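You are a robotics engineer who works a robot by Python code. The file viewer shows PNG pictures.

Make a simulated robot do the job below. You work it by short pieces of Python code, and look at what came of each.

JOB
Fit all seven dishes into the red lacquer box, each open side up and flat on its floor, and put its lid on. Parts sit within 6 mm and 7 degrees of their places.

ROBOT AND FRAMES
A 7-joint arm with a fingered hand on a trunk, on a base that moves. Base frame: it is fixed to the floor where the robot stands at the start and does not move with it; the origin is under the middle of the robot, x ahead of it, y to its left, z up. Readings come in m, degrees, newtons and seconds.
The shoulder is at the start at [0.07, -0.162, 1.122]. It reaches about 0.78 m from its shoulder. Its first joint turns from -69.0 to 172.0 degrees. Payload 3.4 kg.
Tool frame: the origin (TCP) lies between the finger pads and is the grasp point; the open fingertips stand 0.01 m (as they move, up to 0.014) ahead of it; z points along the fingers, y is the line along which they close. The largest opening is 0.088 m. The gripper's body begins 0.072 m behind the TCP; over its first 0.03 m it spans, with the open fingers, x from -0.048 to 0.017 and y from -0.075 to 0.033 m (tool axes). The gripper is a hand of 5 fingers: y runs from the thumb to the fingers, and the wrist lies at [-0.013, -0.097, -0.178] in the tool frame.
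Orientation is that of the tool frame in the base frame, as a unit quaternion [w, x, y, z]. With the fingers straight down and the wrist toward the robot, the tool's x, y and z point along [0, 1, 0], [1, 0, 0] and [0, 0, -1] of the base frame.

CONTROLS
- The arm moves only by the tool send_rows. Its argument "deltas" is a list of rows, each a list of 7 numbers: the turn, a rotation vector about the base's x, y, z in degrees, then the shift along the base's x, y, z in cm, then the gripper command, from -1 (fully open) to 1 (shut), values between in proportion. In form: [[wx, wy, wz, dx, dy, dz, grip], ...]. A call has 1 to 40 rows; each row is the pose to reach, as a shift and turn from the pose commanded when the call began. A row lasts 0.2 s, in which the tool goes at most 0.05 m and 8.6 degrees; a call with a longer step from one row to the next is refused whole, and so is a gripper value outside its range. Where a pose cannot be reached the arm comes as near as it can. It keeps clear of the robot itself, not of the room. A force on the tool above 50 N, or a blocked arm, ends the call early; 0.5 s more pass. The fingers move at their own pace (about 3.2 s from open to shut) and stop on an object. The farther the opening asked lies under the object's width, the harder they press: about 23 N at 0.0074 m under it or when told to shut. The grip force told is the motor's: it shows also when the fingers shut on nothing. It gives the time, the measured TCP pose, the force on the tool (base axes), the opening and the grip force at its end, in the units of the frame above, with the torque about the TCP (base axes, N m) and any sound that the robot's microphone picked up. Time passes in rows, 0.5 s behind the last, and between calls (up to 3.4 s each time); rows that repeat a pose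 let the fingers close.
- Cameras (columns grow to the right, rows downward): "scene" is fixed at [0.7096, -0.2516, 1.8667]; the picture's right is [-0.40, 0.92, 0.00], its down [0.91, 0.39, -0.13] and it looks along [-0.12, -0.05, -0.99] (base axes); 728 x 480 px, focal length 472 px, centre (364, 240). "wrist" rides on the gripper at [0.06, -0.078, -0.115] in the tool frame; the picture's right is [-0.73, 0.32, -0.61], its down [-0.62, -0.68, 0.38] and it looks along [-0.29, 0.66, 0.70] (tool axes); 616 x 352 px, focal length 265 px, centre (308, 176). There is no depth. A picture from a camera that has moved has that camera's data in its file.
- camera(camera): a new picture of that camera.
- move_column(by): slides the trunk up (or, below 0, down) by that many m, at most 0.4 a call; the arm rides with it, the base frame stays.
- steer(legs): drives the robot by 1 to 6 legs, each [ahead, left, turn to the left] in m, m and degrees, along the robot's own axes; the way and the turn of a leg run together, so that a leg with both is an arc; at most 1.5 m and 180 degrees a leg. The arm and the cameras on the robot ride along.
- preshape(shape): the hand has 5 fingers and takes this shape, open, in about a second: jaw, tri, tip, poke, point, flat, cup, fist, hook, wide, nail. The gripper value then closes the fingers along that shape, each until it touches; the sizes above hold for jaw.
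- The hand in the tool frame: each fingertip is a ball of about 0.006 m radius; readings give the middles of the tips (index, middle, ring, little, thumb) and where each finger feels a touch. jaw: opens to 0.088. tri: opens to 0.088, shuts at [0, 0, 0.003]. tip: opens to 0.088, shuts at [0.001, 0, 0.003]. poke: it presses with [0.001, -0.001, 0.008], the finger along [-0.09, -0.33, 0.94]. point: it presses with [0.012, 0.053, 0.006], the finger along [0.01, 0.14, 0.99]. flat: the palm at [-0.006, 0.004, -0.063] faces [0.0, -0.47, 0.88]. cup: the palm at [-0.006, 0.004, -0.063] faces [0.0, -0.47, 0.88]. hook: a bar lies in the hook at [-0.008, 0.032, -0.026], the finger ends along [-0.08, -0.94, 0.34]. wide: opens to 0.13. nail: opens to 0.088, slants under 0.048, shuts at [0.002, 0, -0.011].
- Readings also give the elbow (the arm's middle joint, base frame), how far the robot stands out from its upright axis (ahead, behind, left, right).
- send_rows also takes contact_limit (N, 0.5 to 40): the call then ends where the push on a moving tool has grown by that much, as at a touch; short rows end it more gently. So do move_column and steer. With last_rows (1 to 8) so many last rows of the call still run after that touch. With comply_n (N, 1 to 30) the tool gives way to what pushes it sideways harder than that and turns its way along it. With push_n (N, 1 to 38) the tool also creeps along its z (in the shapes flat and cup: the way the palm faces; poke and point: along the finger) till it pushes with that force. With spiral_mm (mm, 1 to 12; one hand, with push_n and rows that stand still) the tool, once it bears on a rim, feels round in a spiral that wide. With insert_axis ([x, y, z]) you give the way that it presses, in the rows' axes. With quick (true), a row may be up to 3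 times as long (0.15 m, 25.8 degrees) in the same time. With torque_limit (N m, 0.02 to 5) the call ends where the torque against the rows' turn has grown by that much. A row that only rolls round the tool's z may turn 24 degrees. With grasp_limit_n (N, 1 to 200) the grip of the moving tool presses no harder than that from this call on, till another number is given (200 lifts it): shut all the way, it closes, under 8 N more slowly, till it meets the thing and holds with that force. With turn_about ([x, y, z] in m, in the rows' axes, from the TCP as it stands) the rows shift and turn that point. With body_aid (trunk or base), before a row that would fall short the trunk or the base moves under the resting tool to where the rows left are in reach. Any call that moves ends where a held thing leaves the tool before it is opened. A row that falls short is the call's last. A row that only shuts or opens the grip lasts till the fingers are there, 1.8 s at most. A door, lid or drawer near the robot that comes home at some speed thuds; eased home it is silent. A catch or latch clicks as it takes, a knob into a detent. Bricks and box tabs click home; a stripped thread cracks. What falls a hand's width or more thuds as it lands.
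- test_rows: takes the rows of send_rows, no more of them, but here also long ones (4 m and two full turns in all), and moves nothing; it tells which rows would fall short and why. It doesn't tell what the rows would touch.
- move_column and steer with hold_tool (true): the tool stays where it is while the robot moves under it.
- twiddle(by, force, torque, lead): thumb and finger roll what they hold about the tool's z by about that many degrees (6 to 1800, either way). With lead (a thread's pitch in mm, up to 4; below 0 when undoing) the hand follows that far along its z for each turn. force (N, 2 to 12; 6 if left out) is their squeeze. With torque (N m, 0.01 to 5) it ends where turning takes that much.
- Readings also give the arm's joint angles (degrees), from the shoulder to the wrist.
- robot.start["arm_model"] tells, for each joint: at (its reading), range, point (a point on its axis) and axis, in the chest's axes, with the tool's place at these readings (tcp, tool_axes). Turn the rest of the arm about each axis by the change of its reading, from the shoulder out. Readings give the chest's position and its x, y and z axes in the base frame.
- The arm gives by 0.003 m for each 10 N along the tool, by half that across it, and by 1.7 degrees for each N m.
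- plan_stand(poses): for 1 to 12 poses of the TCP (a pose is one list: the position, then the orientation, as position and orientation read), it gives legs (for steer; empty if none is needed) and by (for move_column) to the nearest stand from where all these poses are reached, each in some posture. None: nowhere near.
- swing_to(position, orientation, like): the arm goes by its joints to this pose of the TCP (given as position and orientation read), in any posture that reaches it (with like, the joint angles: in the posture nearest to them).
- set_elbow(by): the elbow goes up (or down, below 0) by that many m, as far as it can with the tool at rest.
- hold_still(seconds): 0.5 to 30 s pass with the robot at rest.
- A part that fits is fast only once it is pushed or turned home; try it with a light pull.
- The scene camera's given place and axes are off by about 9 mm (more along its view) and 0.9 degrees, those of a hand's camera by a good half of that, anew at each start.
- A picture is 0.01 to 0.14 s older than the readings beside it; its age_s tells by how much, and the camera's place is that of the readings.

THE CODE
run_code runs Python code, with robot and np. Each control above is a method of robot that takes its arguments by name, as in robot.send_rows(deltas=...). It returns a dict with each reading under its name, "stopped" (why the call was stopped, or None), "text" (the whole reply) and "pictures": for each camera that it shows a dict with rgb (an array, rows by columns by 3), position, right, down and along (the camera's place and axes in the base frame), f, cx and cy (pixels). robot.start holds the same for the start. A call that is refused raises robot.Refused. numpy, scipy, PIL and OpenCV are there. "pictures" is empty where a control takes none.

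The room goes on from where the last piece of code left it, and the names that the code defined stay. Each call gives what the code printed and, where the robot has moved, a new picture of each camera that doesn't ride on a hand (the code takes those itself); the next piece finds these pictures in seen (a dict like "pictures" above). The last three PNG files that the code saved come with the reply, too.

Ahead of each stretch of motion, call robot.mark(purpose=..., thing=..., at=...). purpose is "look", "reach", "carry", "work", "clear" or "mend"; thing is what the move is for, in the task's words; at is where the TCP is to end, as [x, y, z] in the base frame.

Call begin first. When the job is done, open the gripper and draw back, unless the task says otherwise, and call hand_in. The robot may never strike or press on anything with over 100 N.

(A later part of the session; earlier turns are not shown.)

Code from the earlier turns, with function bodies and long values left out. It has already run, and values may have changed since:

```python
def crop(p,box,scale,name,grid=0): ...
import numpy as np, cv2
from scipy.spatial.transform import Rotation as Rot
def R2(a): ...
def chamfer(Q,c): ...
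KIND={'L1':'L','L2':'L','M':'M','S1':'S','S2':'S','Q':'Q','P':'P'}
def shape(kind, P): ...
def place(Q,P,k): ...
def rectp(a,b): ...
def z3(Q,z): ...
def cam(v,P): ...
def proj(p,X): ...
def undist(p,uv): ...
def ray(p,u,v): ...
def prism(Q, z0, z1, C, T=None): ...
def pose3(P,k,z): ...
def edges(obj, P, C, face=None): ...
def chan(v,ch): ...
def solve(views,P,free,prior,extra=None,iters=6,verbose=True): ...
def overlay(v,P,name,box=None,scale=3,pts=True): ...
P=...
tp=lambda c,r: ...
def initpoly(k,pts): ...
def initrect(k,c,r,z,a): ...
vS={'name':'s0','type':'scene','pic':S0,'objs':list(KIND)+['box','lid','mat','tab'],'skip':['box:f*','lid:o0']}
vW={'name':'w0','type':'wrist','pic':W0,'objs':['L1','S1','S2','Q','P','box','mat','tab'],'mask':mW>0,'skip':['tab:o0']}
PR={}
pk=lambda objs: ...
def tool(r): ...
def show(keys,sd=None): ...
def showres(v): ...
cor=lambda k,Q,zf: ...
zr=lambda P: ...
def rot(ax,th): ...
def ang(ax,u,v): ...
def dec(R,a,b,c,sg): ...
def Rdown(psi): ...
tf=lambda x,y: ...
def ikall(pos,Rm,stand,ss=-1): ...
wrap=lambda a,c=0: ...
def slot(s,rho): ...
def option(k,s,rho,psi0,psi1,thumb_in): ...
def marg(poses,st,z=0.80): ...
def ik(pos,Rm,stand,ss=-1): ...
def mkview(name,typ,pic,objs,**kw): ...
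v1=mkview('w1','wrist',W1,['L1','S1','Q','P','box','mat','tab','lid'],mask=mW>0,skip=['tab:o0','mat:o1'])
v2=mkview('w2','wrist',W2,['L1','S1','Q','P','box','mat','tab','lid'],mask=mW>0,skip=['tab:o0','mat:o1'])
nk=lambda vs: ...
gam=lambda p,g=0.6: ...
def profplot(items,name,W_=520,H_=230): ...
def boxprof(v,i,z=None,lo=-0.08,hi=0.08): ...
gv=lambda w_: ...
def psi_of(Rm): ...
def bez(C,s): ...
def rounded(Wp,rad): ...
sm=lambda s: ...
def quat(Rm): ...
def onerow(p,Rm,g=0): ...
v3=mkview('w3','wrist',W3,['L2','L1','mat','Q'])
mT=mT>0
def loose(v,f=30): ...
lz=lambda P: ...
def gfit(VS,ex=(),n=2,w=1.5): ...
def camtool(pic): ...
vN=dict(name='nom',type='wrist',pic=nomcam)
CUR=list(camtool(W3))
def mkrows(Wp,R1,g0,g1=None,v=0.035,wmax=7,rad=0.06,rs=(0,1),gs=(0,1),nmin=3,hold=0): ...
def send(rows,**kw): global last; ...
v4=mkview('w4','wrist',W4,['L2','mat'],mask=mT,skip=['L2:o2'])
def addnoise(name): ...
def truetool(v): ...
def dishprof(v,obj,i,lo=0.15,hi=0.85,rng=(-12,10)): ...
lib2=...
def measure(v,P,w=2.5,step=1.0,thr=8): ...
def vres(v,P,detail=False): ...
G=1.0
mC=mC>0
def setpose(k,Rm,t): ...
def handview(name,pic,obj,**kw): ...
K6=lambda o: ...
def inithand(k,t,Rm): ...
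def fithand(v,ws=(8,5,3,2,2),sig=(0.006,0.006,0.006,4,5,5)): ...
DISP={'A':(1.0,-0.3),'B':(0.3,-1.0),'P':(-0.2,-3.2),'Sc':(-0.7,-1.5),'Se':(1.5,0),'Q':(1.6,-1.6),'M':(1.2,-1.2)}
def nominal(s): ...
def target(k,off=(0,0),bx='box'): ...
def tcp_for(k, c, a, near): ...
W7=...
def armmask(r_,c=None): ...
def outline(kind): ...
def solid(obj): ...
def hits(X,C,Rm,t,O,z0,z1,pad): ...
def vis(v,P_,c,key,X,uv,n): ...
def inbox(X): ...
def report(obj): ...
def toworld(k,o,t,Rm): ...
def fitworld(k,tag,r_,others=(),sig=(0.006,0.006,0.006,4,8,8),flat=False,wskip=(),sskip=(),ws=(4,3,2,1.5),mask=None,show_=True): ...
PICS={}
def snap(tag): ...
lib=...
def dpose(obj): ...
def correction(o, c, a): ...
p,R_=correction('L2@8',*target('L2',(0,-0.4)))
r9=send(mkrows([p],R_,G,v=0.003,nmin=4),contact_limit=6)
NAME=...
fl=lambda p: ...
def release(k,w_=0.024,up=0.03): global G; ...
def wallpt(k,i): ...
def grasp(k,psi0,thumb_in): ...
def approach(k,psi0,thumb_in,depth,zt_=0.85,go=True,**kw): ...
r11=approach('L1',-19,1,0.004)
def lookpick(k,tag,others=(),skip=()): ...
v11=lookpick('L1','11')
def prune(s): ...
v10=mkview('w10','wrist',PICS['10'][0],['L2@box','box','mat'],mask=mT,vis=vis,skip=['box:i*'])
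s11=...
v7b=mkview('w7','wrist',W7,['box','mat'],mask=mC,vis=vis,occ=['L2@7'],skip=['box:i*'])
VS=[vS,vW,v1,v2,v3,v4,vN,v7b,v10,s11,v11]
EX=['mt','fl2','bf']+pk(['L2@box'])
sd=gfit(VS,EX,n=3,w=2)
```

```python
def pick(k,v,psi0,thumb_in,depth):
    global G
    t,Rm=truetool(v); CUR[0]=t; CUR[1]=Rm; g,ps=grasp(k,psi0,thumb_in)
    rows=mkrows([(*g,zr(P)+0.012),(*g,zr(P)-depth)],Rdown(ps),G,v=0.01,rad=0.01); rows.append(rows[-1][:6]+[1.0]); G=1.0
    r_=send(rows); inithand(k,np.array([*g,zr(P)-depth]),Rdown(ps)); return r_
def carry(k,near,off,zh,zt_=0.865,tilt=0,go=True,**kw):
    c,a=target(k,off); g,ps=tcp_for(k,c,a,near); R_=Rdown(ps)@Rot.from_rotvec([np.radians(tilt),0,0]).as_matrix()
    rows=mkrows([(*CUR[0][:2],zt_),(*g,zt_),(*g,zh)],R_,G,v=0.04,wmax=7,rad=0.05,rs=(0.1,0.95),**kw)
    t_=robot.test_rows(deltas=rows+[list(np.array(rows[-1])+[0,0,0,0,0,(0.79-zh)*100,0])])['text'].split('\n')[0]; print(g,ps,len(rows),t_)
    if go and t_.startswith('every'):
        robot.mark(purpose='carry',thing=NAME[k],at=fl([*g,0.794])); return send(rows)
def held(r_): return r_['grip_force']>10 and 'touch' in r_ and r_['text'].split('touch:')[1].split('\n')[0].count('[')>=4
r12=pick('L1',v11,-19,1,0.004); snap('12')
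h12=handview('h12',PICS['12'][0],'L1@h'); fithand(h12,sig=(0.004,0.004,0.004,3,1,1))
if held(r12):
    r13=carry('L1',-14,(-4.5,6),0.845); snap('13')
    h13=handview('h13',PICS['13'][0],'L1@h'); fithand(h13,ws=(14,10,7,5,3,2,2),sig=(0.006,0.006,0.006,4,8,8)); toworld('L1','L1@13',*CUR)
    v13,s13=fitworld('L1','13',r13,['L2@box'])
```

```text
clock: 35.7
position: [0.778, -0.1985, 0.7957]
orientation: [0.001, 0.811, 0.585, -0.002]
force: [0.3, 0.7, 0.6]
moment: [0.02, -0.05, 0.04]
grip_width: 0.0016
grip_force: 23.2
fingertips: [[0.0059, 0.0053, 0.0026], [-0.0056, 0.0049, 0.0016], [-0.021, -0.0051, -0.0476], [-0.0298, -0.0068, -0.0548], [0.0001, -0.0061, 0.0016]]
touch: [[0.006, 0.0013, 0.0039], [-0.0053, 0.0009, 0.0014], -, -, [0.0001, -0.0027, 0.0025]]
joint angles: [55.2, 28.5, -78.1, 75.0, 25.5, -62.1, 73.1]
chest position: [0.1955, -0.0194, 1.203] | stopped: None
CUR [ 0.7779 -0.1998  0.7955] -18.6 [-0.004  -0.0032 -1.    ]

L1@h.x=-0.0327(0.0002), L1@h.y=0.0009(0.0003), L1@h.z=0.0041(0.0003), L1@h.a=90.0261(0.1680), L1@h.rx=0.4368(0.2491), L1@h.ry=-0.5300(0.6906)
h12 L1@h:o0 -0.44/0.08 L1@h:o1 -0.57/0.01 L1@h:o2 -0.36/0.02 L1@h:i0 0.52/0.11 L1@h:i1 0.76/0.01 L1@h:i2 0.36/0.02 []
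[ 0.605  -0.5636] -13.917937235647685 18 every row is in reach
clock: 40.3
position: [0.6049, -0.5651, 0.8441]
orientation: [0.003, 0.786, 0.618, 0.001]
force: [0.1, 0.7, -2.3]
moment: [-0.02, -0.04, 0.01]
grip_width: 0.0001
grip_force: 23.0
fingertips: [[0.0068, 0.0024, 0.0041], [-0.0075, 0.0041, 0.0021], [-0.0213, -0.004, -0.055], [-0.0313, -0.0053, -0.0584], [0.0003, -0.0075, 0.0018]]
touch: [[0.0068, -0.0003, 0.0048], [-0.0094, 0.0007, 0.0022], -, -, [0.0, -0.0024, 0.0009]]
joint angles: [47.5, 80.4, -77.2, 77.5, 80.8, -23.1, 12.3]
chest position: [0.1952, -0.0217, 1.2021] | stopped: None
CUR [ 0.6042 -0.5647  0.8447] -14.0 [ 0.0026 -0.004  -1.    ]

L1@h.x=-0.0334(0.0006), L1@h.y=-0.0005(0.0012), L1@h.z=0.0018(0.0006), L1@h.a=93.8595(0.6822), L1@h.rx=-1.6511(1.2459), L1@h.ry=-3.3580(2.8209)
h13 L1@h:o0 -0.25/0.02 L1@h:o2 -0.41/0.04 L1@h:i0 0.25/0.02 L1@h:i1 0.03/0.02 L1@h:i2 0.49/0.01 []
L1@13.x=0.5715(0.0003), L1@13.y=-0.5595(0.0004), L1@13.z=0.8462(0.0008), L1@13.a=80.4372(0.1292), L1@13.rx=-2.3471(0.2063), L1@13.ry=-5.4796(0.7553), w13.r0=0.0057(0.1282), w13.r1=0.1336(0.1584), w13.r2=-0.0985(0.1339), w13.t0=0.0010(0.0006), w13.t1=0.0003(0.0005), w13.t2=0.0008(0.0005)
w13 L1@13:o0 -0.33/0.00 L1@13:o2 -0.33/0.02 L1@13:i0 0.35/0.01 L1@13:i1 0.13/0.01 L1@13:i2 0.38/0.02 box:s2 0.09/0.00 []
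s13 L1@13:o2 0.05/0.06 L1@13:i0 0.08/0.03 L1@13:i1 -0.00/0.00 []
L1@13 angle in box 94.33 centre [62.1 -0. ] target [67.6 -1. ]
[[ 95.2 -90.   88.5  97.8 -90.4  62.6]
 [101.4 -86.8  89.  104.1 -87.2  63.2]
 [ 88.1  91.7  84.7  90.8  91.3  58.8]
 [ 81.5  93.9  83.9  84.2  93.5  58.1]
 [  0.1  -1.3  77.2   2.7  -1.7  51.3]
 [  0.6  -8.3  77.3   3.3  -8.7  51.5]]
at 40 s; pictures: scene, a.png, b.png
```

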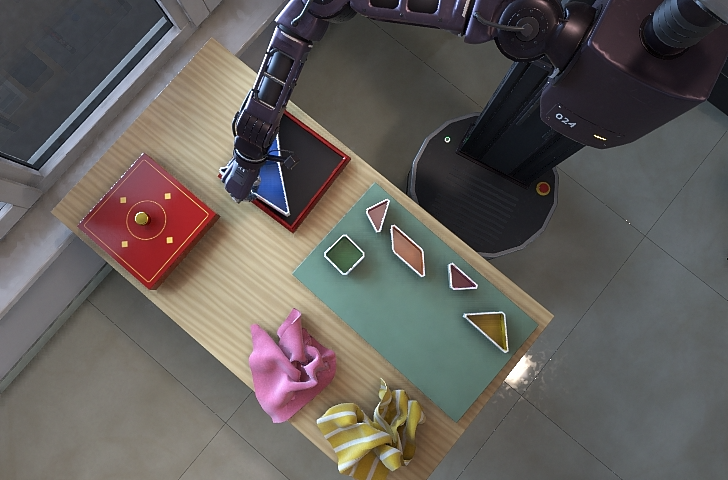

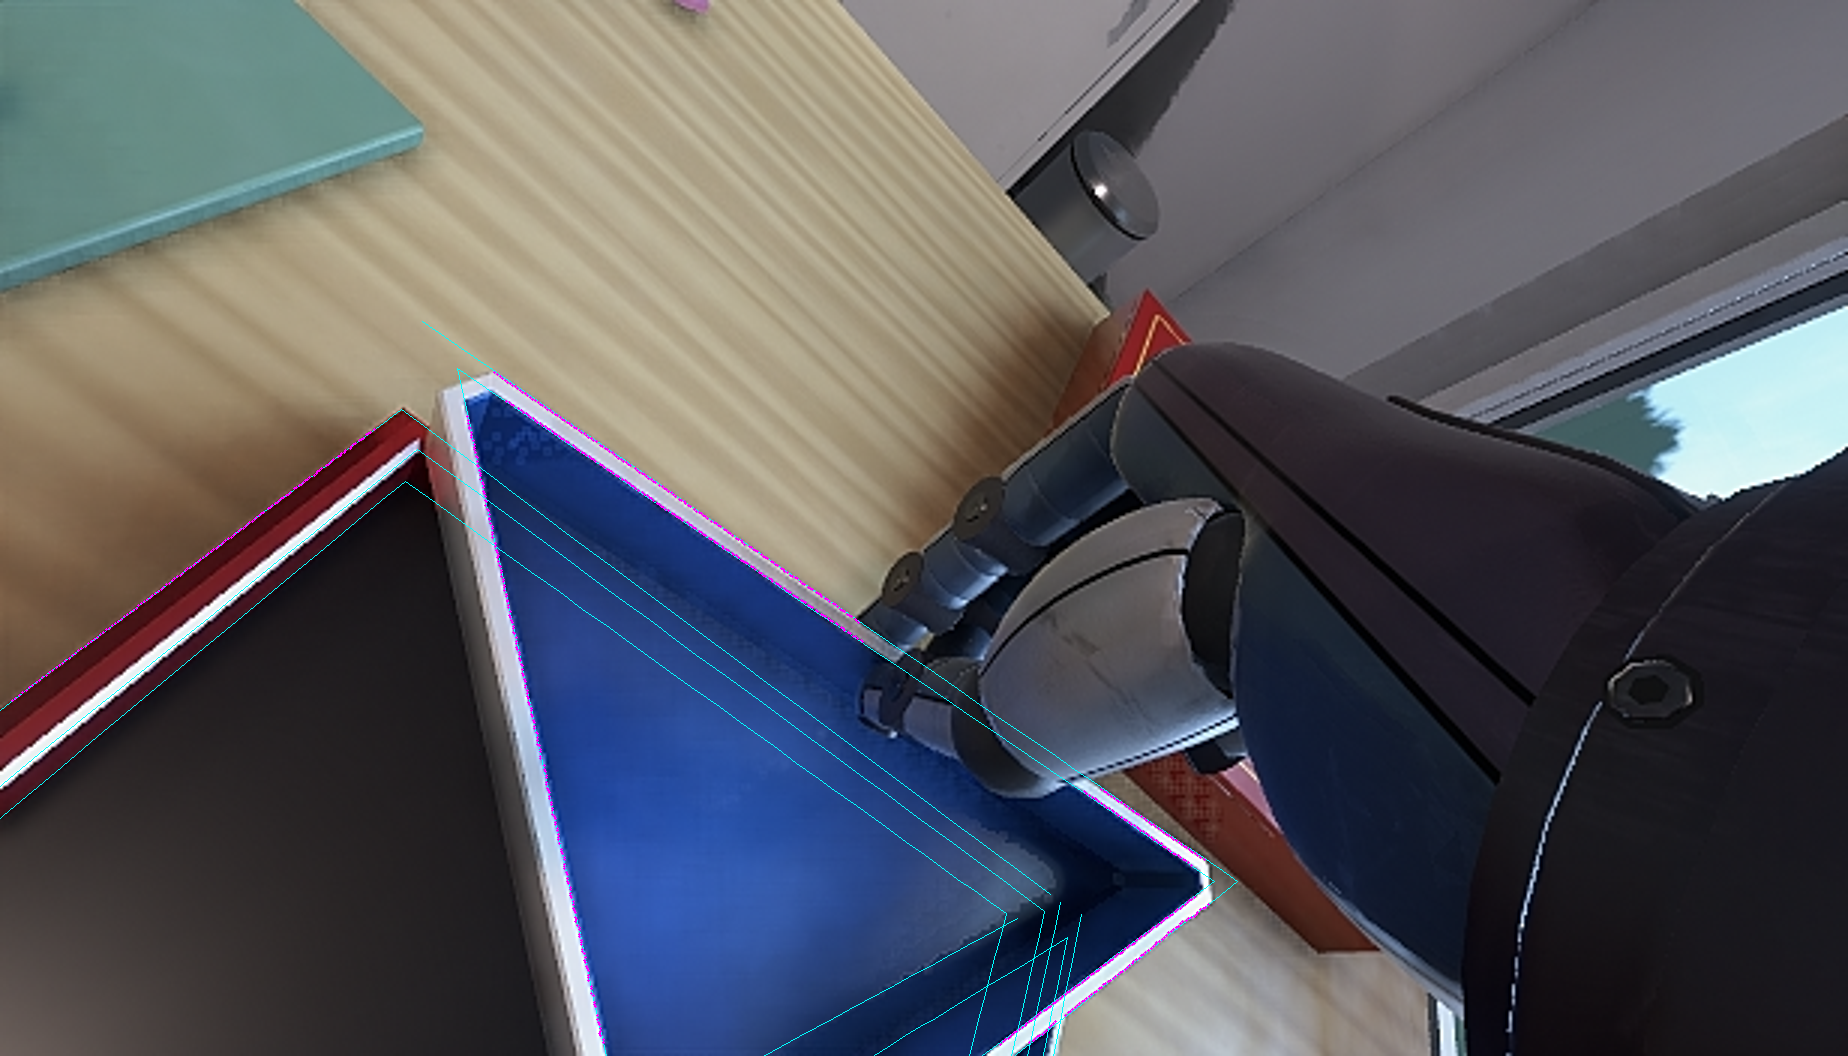

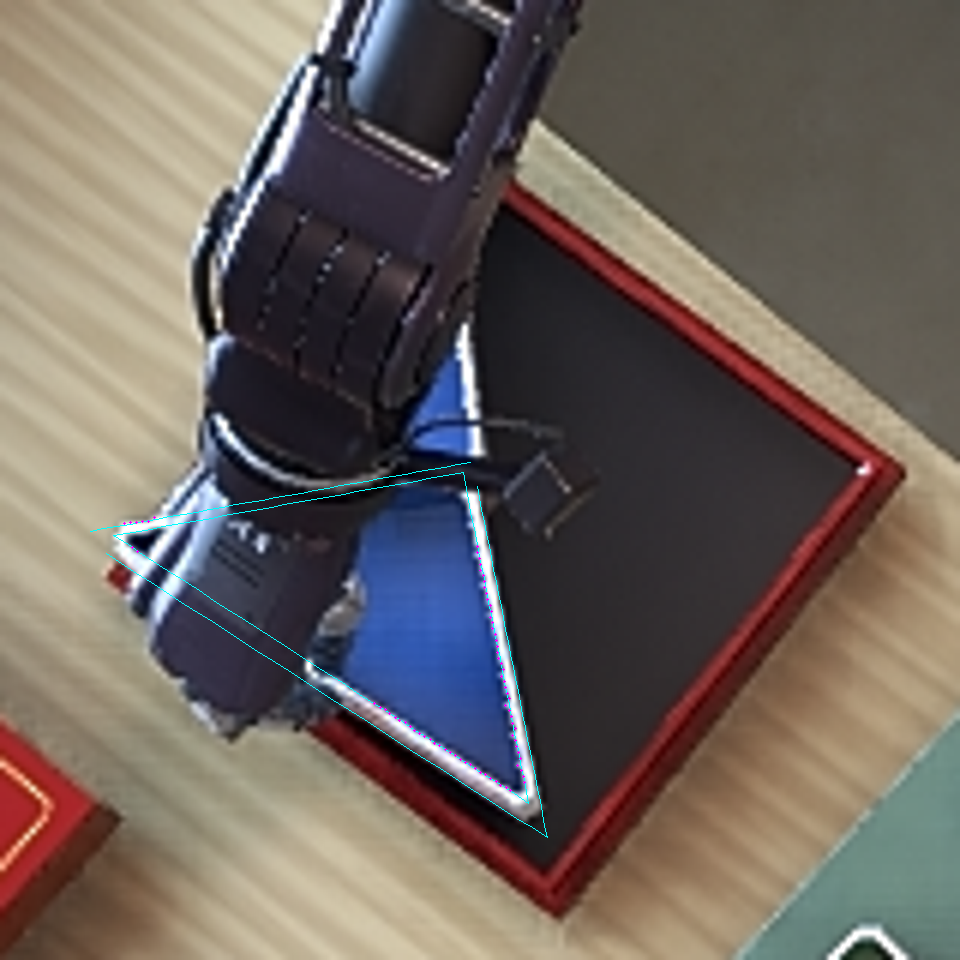

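```python
p,R_=correction('L1@13',*target('L1',(-4.0,6))); p[2]-=0.027
r14=send(mkrows([(*p[:2],p[2]+0.02),p],R_,G,v=0.008,rs=(0,0.3),rad=0.005),contact_limit=5); snap('14')
def look(k,tag,r_,others,**kw):
    h=handview('h'+tag,PICS[tag][0],k+'@h'); fithand(h,ws=(14,10,7,5,3,2,2),sig=(0.004,0.004,0.004,4,5,5)); toworld(k,k+'@'+tag,*CUR)
    if kw.pop('flat',False):
        P[k+'@'+tag+'.rx']=P[k+'@'+tag+'.ry']=0; P[k+'@'+tag+'.z']=P['zt']+P['fl2']+P['H']; kw.update(sig=(0.006,0.006,0.0005,4,0.3,0.3),ws=(7,5,3,2,1.5))
    return fitworld(k,tag,r_,list(others)+['mat'],**kw)
v14,s14=look('L1','14',r14,['L2@box'])
```

```text
turn -4.33 shift mm [1.  2.7 0. ]
clock: 42.0
position: [0.6059, -0.562, 0.8173]
orientation: [0.001, 0.81, 0.586, 0.002]
force: [-1.2, 0.5, -2.8]
moment: [-0.01, -0.05, -0.02]
grip_width: 0.0001
grip_force: 23.1
fingertips: [[0.0068, 0.0024, 0.0041], [-0.0075, 0.0041, 0.0021], [-0.0213, -0.004, -0.055], [-0.0313, -0.0053, -0.0584], [0.0003, -0.0075, 0.0018]]
touch: [[0.0076, 0.0004, 0.0036], [-0.0084, 0.0012, 0.0016], -, -, [0.0, -0.0039, 0.0011]]
joint angles: [48.1, 77.5, -82.0, 75.8, 69.3, -20.4, 27.9]
chest position: [0.1944, -0.0208, 1.2028] | stopped: None
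CUR [ 0.6073 -0.5621  0.817 ] -18.48 [-0.0005  0.001  -1.    ]

L1@h.x=-0.0332(0.0005), L1@h.y=-0.0001(0.0011), L1@h.z=0.0019(0.0006), L1@h.a=93.6327(0.6176), L1@h.rx=-2.0878(1.0836), L1@h.ry=-2.5616(2.5561)
h14 L1@h:o0 -0.19/0.04 L1@h:o2 -0.46/0.03 L1@h:i0 0.21/0.04 L1@h:i1 0.03/0.00 L1@h:i2 0.50/0.02 []
L1@14.x=0.5740(0.0003), L1@14.y=-0.5530(0.0004), L1@14.z=0.8191(0.0004), L1@14.a=75.9463(0.1801), L1@14.rx=-2.5371(0.1669), L1@14.ry=-4.7200(0.7770), w14.r0=0.0350(0.0814), w14.r1=0.0496(0.1164), w14.r2=-0.1673(0.0770), w14.t0=0.0004(0.0004), w14.t1=0.0006(0.0004), w14.t2=-0.0007(0.0003)
w14 L1@14:o0 -0.27/0.08 L1@14:o2 -0.40/0.00 L1@14:i0 0.34/0.07 L1@14:i1 0.04/0.02 L1@14:i2 0.36/0.01 box:s2 -0.01/0.01 L2@box:p0 -0.27/0.09 L2@box:i0 0.19/0.07 mat:o0 0.11/0.02 mat:o1 0.05/0.04 []
s14 L1@14:i0 -0.05/0.00 L1@14:i1 -0.04/0.00 []
L1@14 angle in box 89.84 centre [63.   6.9] target [67.6 -1. ]
[[ 89.  -85.4  61.   91.4 -86.   35.1]
 [ 95.5 -82.7  61.5  97.8 -83.3  35.6]
 [ 96.2  96.3  57.4  98.5  95.7  31.5]
 [ 89.7  99.   56.8  92.1  98.4  30.9]
 [  1.   10.5  50.8   3.4   9.9  24.9]
 [  1.    3.5  50.9   3.4   2.9  25. ]]
at 42 s; pictures: scene, a.png, b.png
```

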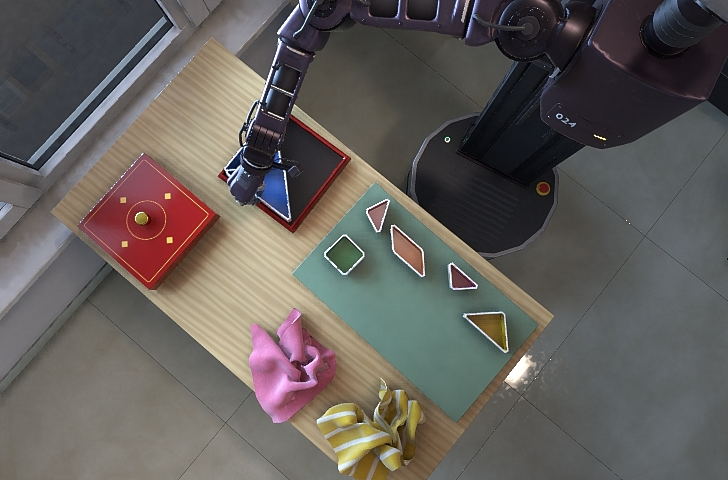

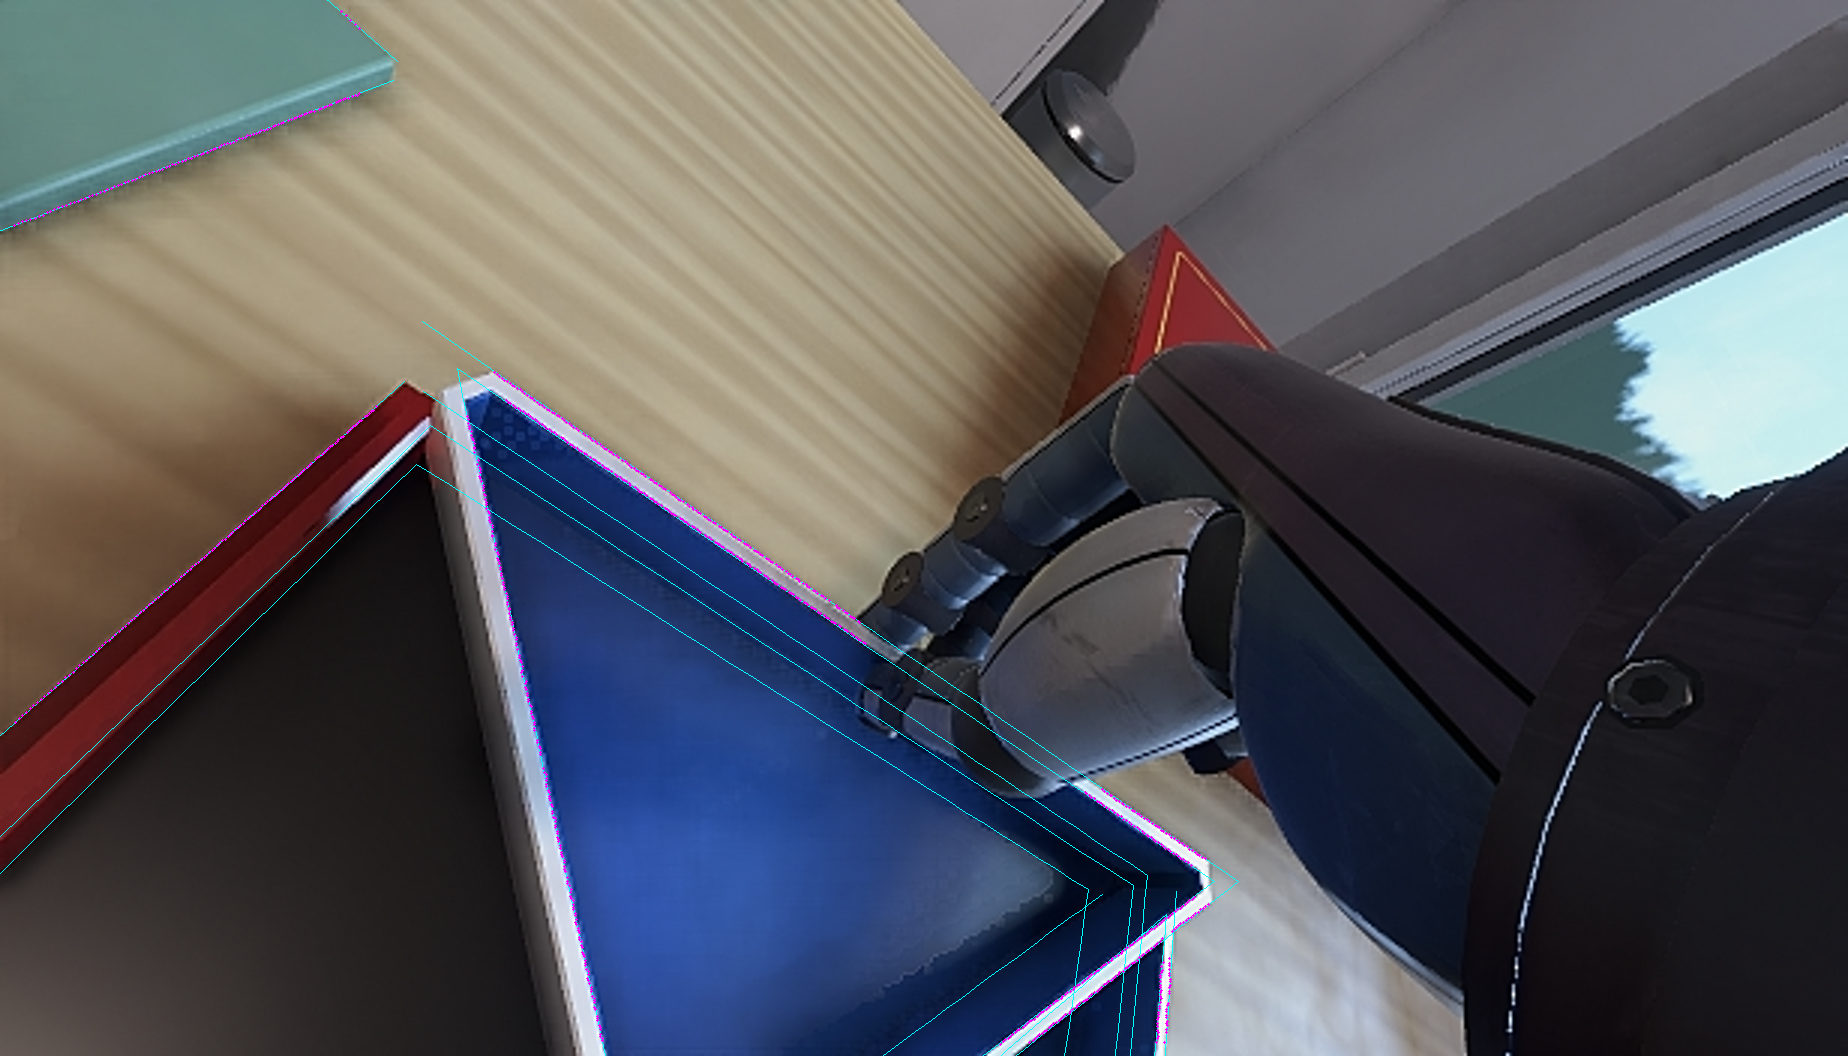

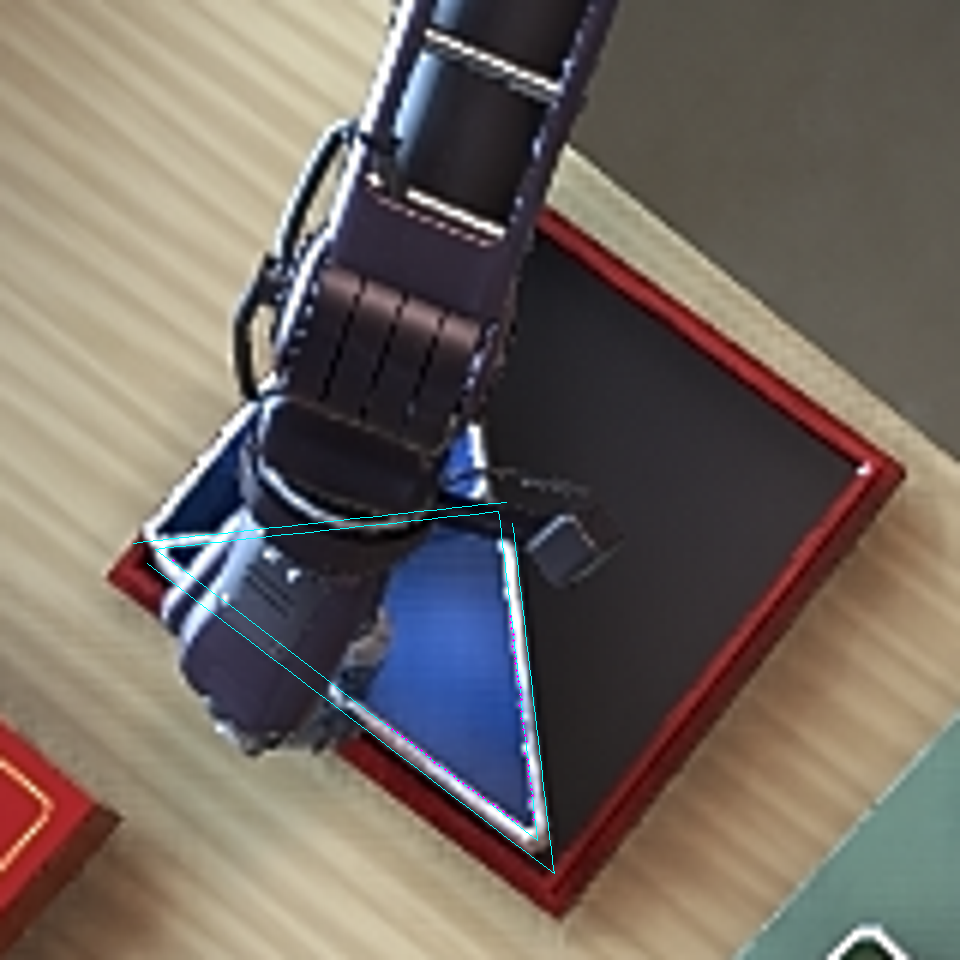

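```python
bx=lambda dx,dy,dz=0:np.r_[R2(P['box.a'])@[dx,dy],dz]/1000
turn=lambda da:Rot.from_rotvec([0,0,np.radians(da)]).as_matrix()@CUR[1]
r15=send(mkrows([CUR[0]+bx(0,-1,-4),CUR[0]+bx(0,-1,-22.5)],turn(1.3),G,v=0.007,rs=(0.65,1),rad=0.003),contact_limit=6); snap('15')
v15,s15=look('L1','15',r15,['L2@box'])
```

```text
clock: 43.5
position: [0.6053, -0.56, 0.7957]
orientation: [0.001, 0.804, 0.594, 0.002]
force: [0.6, -0.5, -0.7]
moment: [0.01, -0.01, 0.03]
grip_width: 0.0001
grip_force: 23.6
fingertips: [[0.0068, 0.0024, 0.0041], [-0.0092, 0.0043, 0.0029], [-0.0213, -0.004, -0.055], [-0.0313, -0.0053, -0.0584], [-0.0003, -0.0054, 0.0019]]
touch: [[0.0069, 0.0, 0.0035], [-0.0089, 0.0005, 0.0021], -, -, [-0.0003, -0.0027, 0.0014]]
joint angles: [46.4, 74.7, -83.0, 71.4, 74.4, -16.7, 22.0]
chest position: [0.1942, -0.0205, 1.2028] | stopped: None
CUR [ 0.6055 -0.5611  0.795 ] -17.14 [ 0.0026  0.0016 -1.    ]

L1@h.x=-0.0336(0.0003), L1@h.y=-0.0021(0.0004), L1@h.z=0.0042(0.0003), L1@h.a=94.2640(0.2683), L1@h.rx=0.6217(0.5033), L1@h.ry=-1.3552(1.0529)
h15 L1@h:o0 -0.50/0.05 L1@h:o1 -0.41/0.01 L1@h:o2 -0.28/0.06 L1@h:i0 0.53/0.07 L1@h:i1 0.60/0.06 L1@h:i2 0.35/0.06 []
L1@15.x=0.5739(0.0002), L1@15.y=-0.5542(0.0003), L1@15.z=0.7997(0.0004), L1@15.a=76.8598(0.1207), L1@15.rx=0.0278(0.1514), L1@15.ry=-0.5349(0.6510), w15.r0=-0.0197(0.0868), w15.r1=0.0803(0.1162), w15.r2=-0.0599(0.1086), w15.t0=0.0011(0.0004), w15.t1=-0.0004(0.0003), w15.t2=0.0006(0.0002)
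w15 L1@15:o0 -0.45/0.04 L1@15:o1 -0.55/0.05 L1@15:o2 -0.35/0.05 L1@15:i0 0.47/0.06 L1@15:i1 0.91/0.00 L1@15:i2 0.37/0.09 box:s2 0.13/0.01 L2@box:p0 -0.62/0.34 L2@box:i0 0.36/0.16 L2@box:i1 -0.19/0.11 mat:o0 -0.03/0.01 []
s15 L1@15:o2 0.04/0.02 L1@15:i0 0.07/0.01 L1@15:i1 0.03/0.03 []
L1@15 angle in box 90.75 centre [63.2  5.7] target [67.6 -1. ]
[[ 90.8 -86.2  37.1  91.  -86.1  11.1]
 [ 97.2 -83.4  37.1  97.5 -83.4  11.2]
 [ 94.9  95.6  37.6  95.1  95.7  11.6]
 [ 88.4  98.2  37.6  88.6  98.3  11.6]
 [  0.8   8.3  36.5   1.1   8.4  10.5]
 [  0.9   1.3  36.5   1.2   1.4  10.5]]
at 44 s; pictures: scene, a.png, b.png
```

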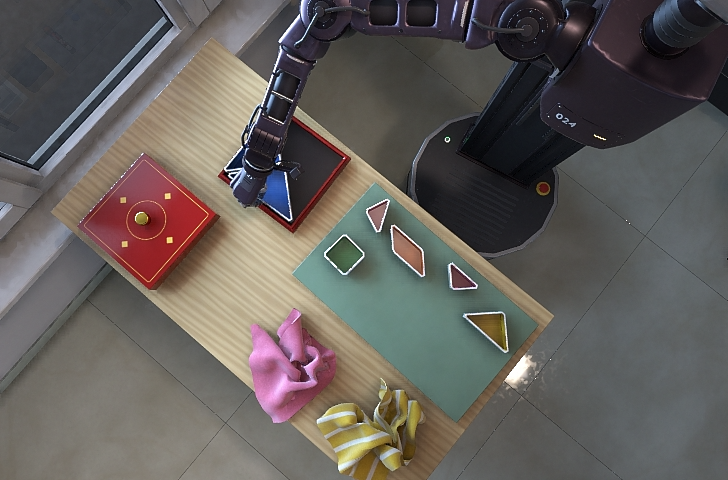

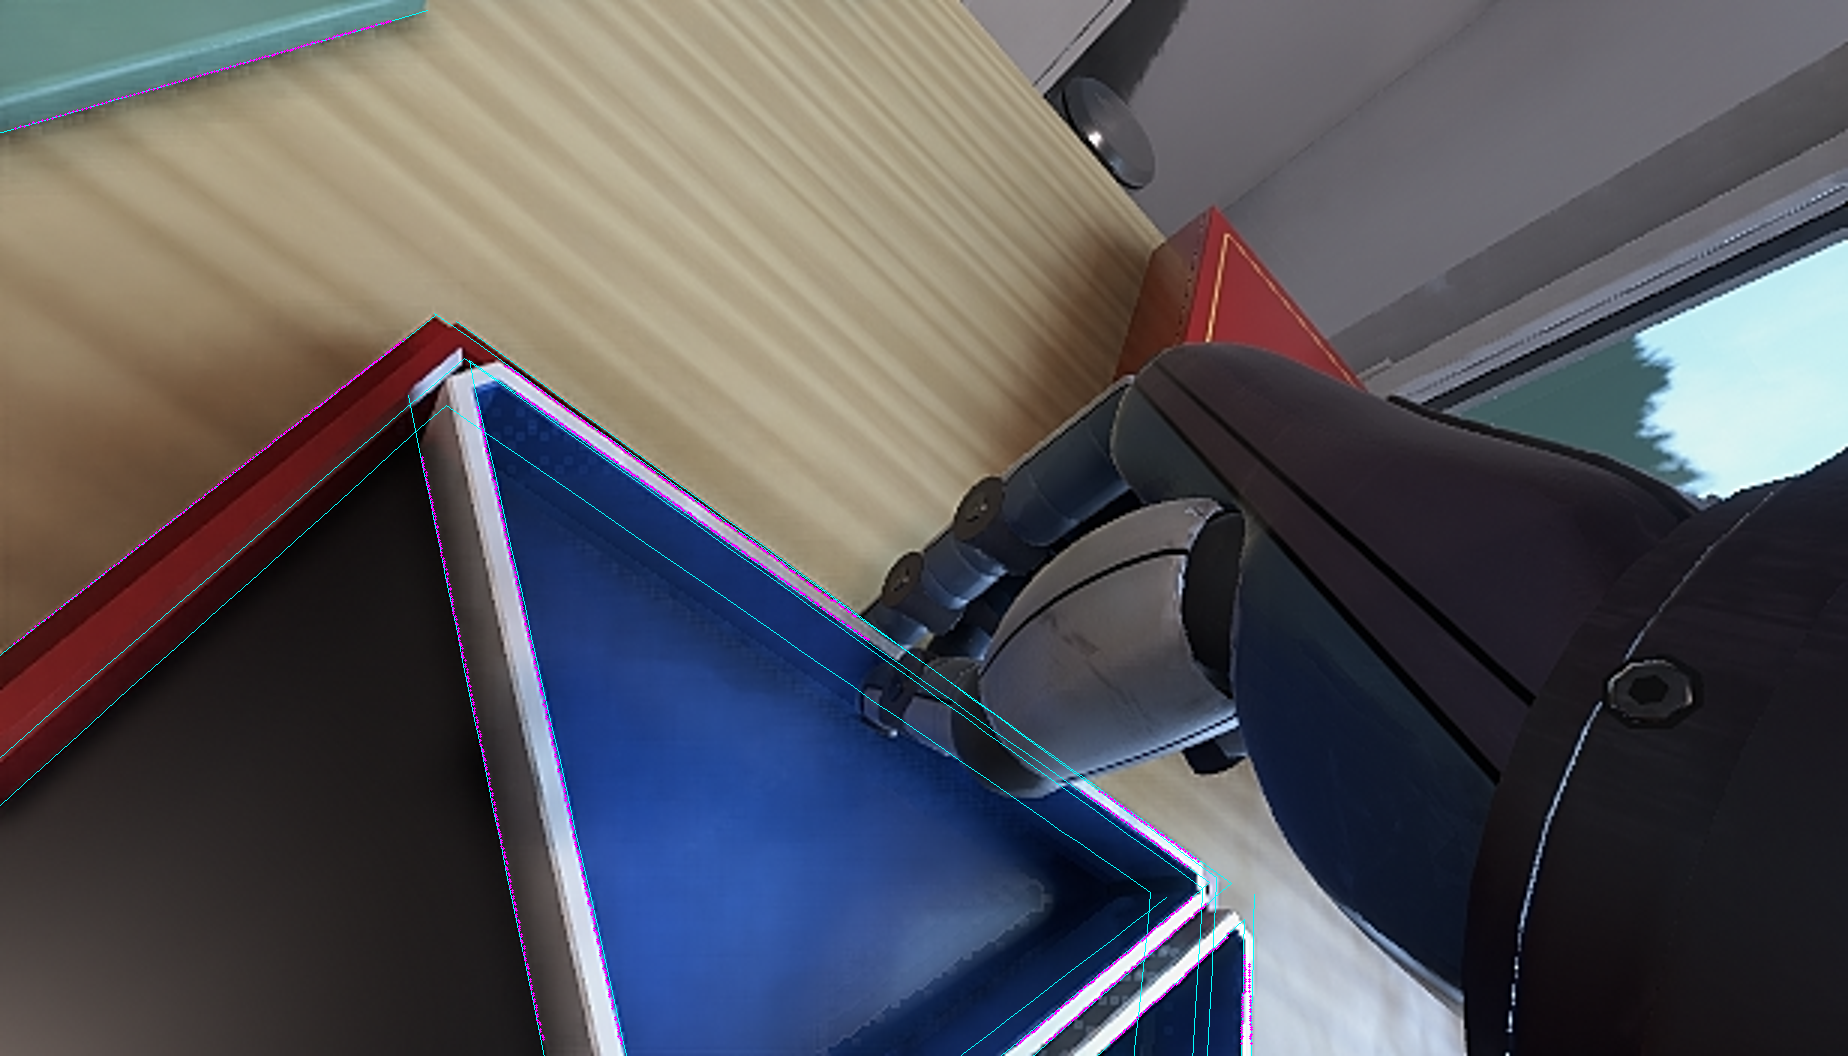

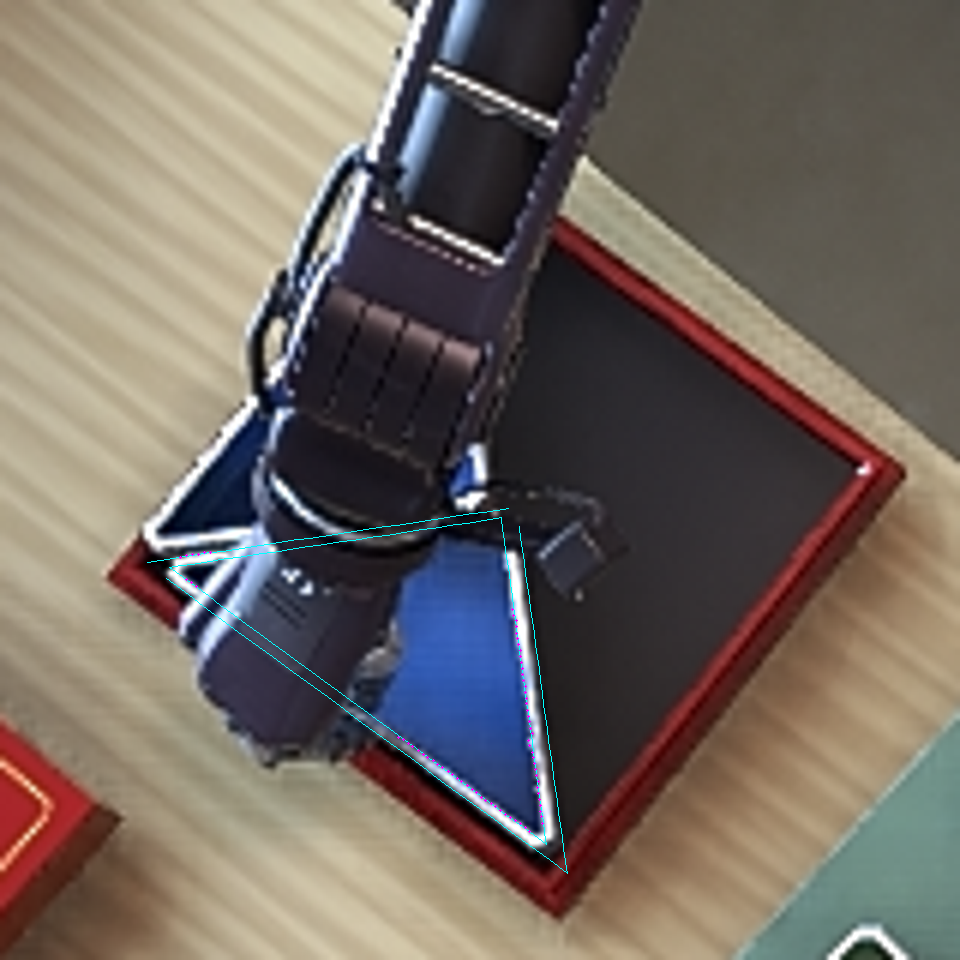

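```python
DISP['B']=(0.9,-2.3)
p,R_=correction('L1@15',*target('L1',(0.3,0)))
r16=send(mkrows([p],R_,G,v=0.004,nmin=4),contact_limit=6); snap('16')
v16,s16=look('L1','16',r16,['L2@box'],flat=True)
```

```text
turn -0.75 shift mm [ 3.  -9.4  0. ]
clock: 44.7
position: [0.6087, -0.5701, 0.7961]
orientation: [0.001, 0.807, 0.591, 0.003]
force: [-1.5, -0.2, -0.5]
moment: [0.04, 0.0, -0.02]
grip_width: 0.0001
grip_force: 23.5
fingertips: [[0.0068, 0.0024, 0.0041], [-0.0078, 0.0038, 0.0024], [-0.0213, -0.004, -0.055], [-0.0313, -0.0053, -0.0584], [-0.0003, -0.0054, 0.0019]]
touch: [[0.0074, 0.0005, 0.0039], [-0.0079, 0.001, 0.0026], -, -, [0.0005, -0.0031, 0.0027]]
joint angles: [46.9, 73.8, -82.9, 68.2, 81.0, -16.9, 15.1]
chest position: [0.1942, -0.0205, 1.2028] | stopped: None
CUR [ 0.6096 -0.5707  0.7965] -17.57 [ 0.0037  0.0032 -1.    ]

L1@h.x=-0.0336(0.0003), L1@h.y=-0.0019(0.0004), L1@h.z=0.0040(0.0003), L1@h.a=94.0096(0.2663), L1@h.rx=0.5599(0.4964), L1@h.ry=-1.5299(1.0519)
h16 L1@h:o0 -0.51/0.07 L1@h:o1 -0.34/0.01 L1@h:o2 -0.30/0.10 L1@h:i0 0.52/0.10 L1@h:i1 0.52/0.05 L1@h:i2 0.38/0.08 []
L1@16.x=0.5768(0.0002), L1@16.y=-0.5626(0.0003), L1@16.z=0.7998(0.0003), L1@16.a=76.0429(0.1149), L1@16.rx=-0.0054(0.1373), L1@16.ry=-0.0537(0.2778), w16.r0=-0.0751(0.0925), w16.r1=0.0190(0.1121), w16.r2=-0.0742(0.1032), w16.t0=-0.0001(0.0004), w16.t1=0.0011(0.0003), w16.t2=0.0005(0.0002)
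w16 L1@16:o0 -0.47/0.05 L1@16:o1 -0.82/0.08 L1@16:o2 -0.35/0.09 L1@16:i0 0.41/0.08 L1@16:i1 0.81/0.03 L1@16:i2 0.45/0.11 box:s2 0.06/0.02 L2@box:p0 -0.20/0.15 L2@box:i0 0.22/0.02 L2@box:i1 -0.01/0.10 mat:o0 -0.08/0.00 []
s16 L1@16:i0 0.06/0.01 L1@16:i1 0.10/0.01 []
L1@16 angle in box 89.93 centre [68.  -1.8] target [68.2 -2.3]
[[ 94.4 -94.   37.2  94.4 -94.   11.2]
 [100.8 -91.4  37.2 100.8 -91.4  11.2]
 [101.   87.7  37.2 101.1  87.7  11.2]
 [ 94.6  90.4  37.2  94.6  90.4  11.2]
 [  5.7   1.8  37.1   5.8   1.8  11.1]
 [  5.7  -5.2  37.1   5.8  -5.2  11.1]]
at 45 s; pictures: scene, a.png, b.png
```

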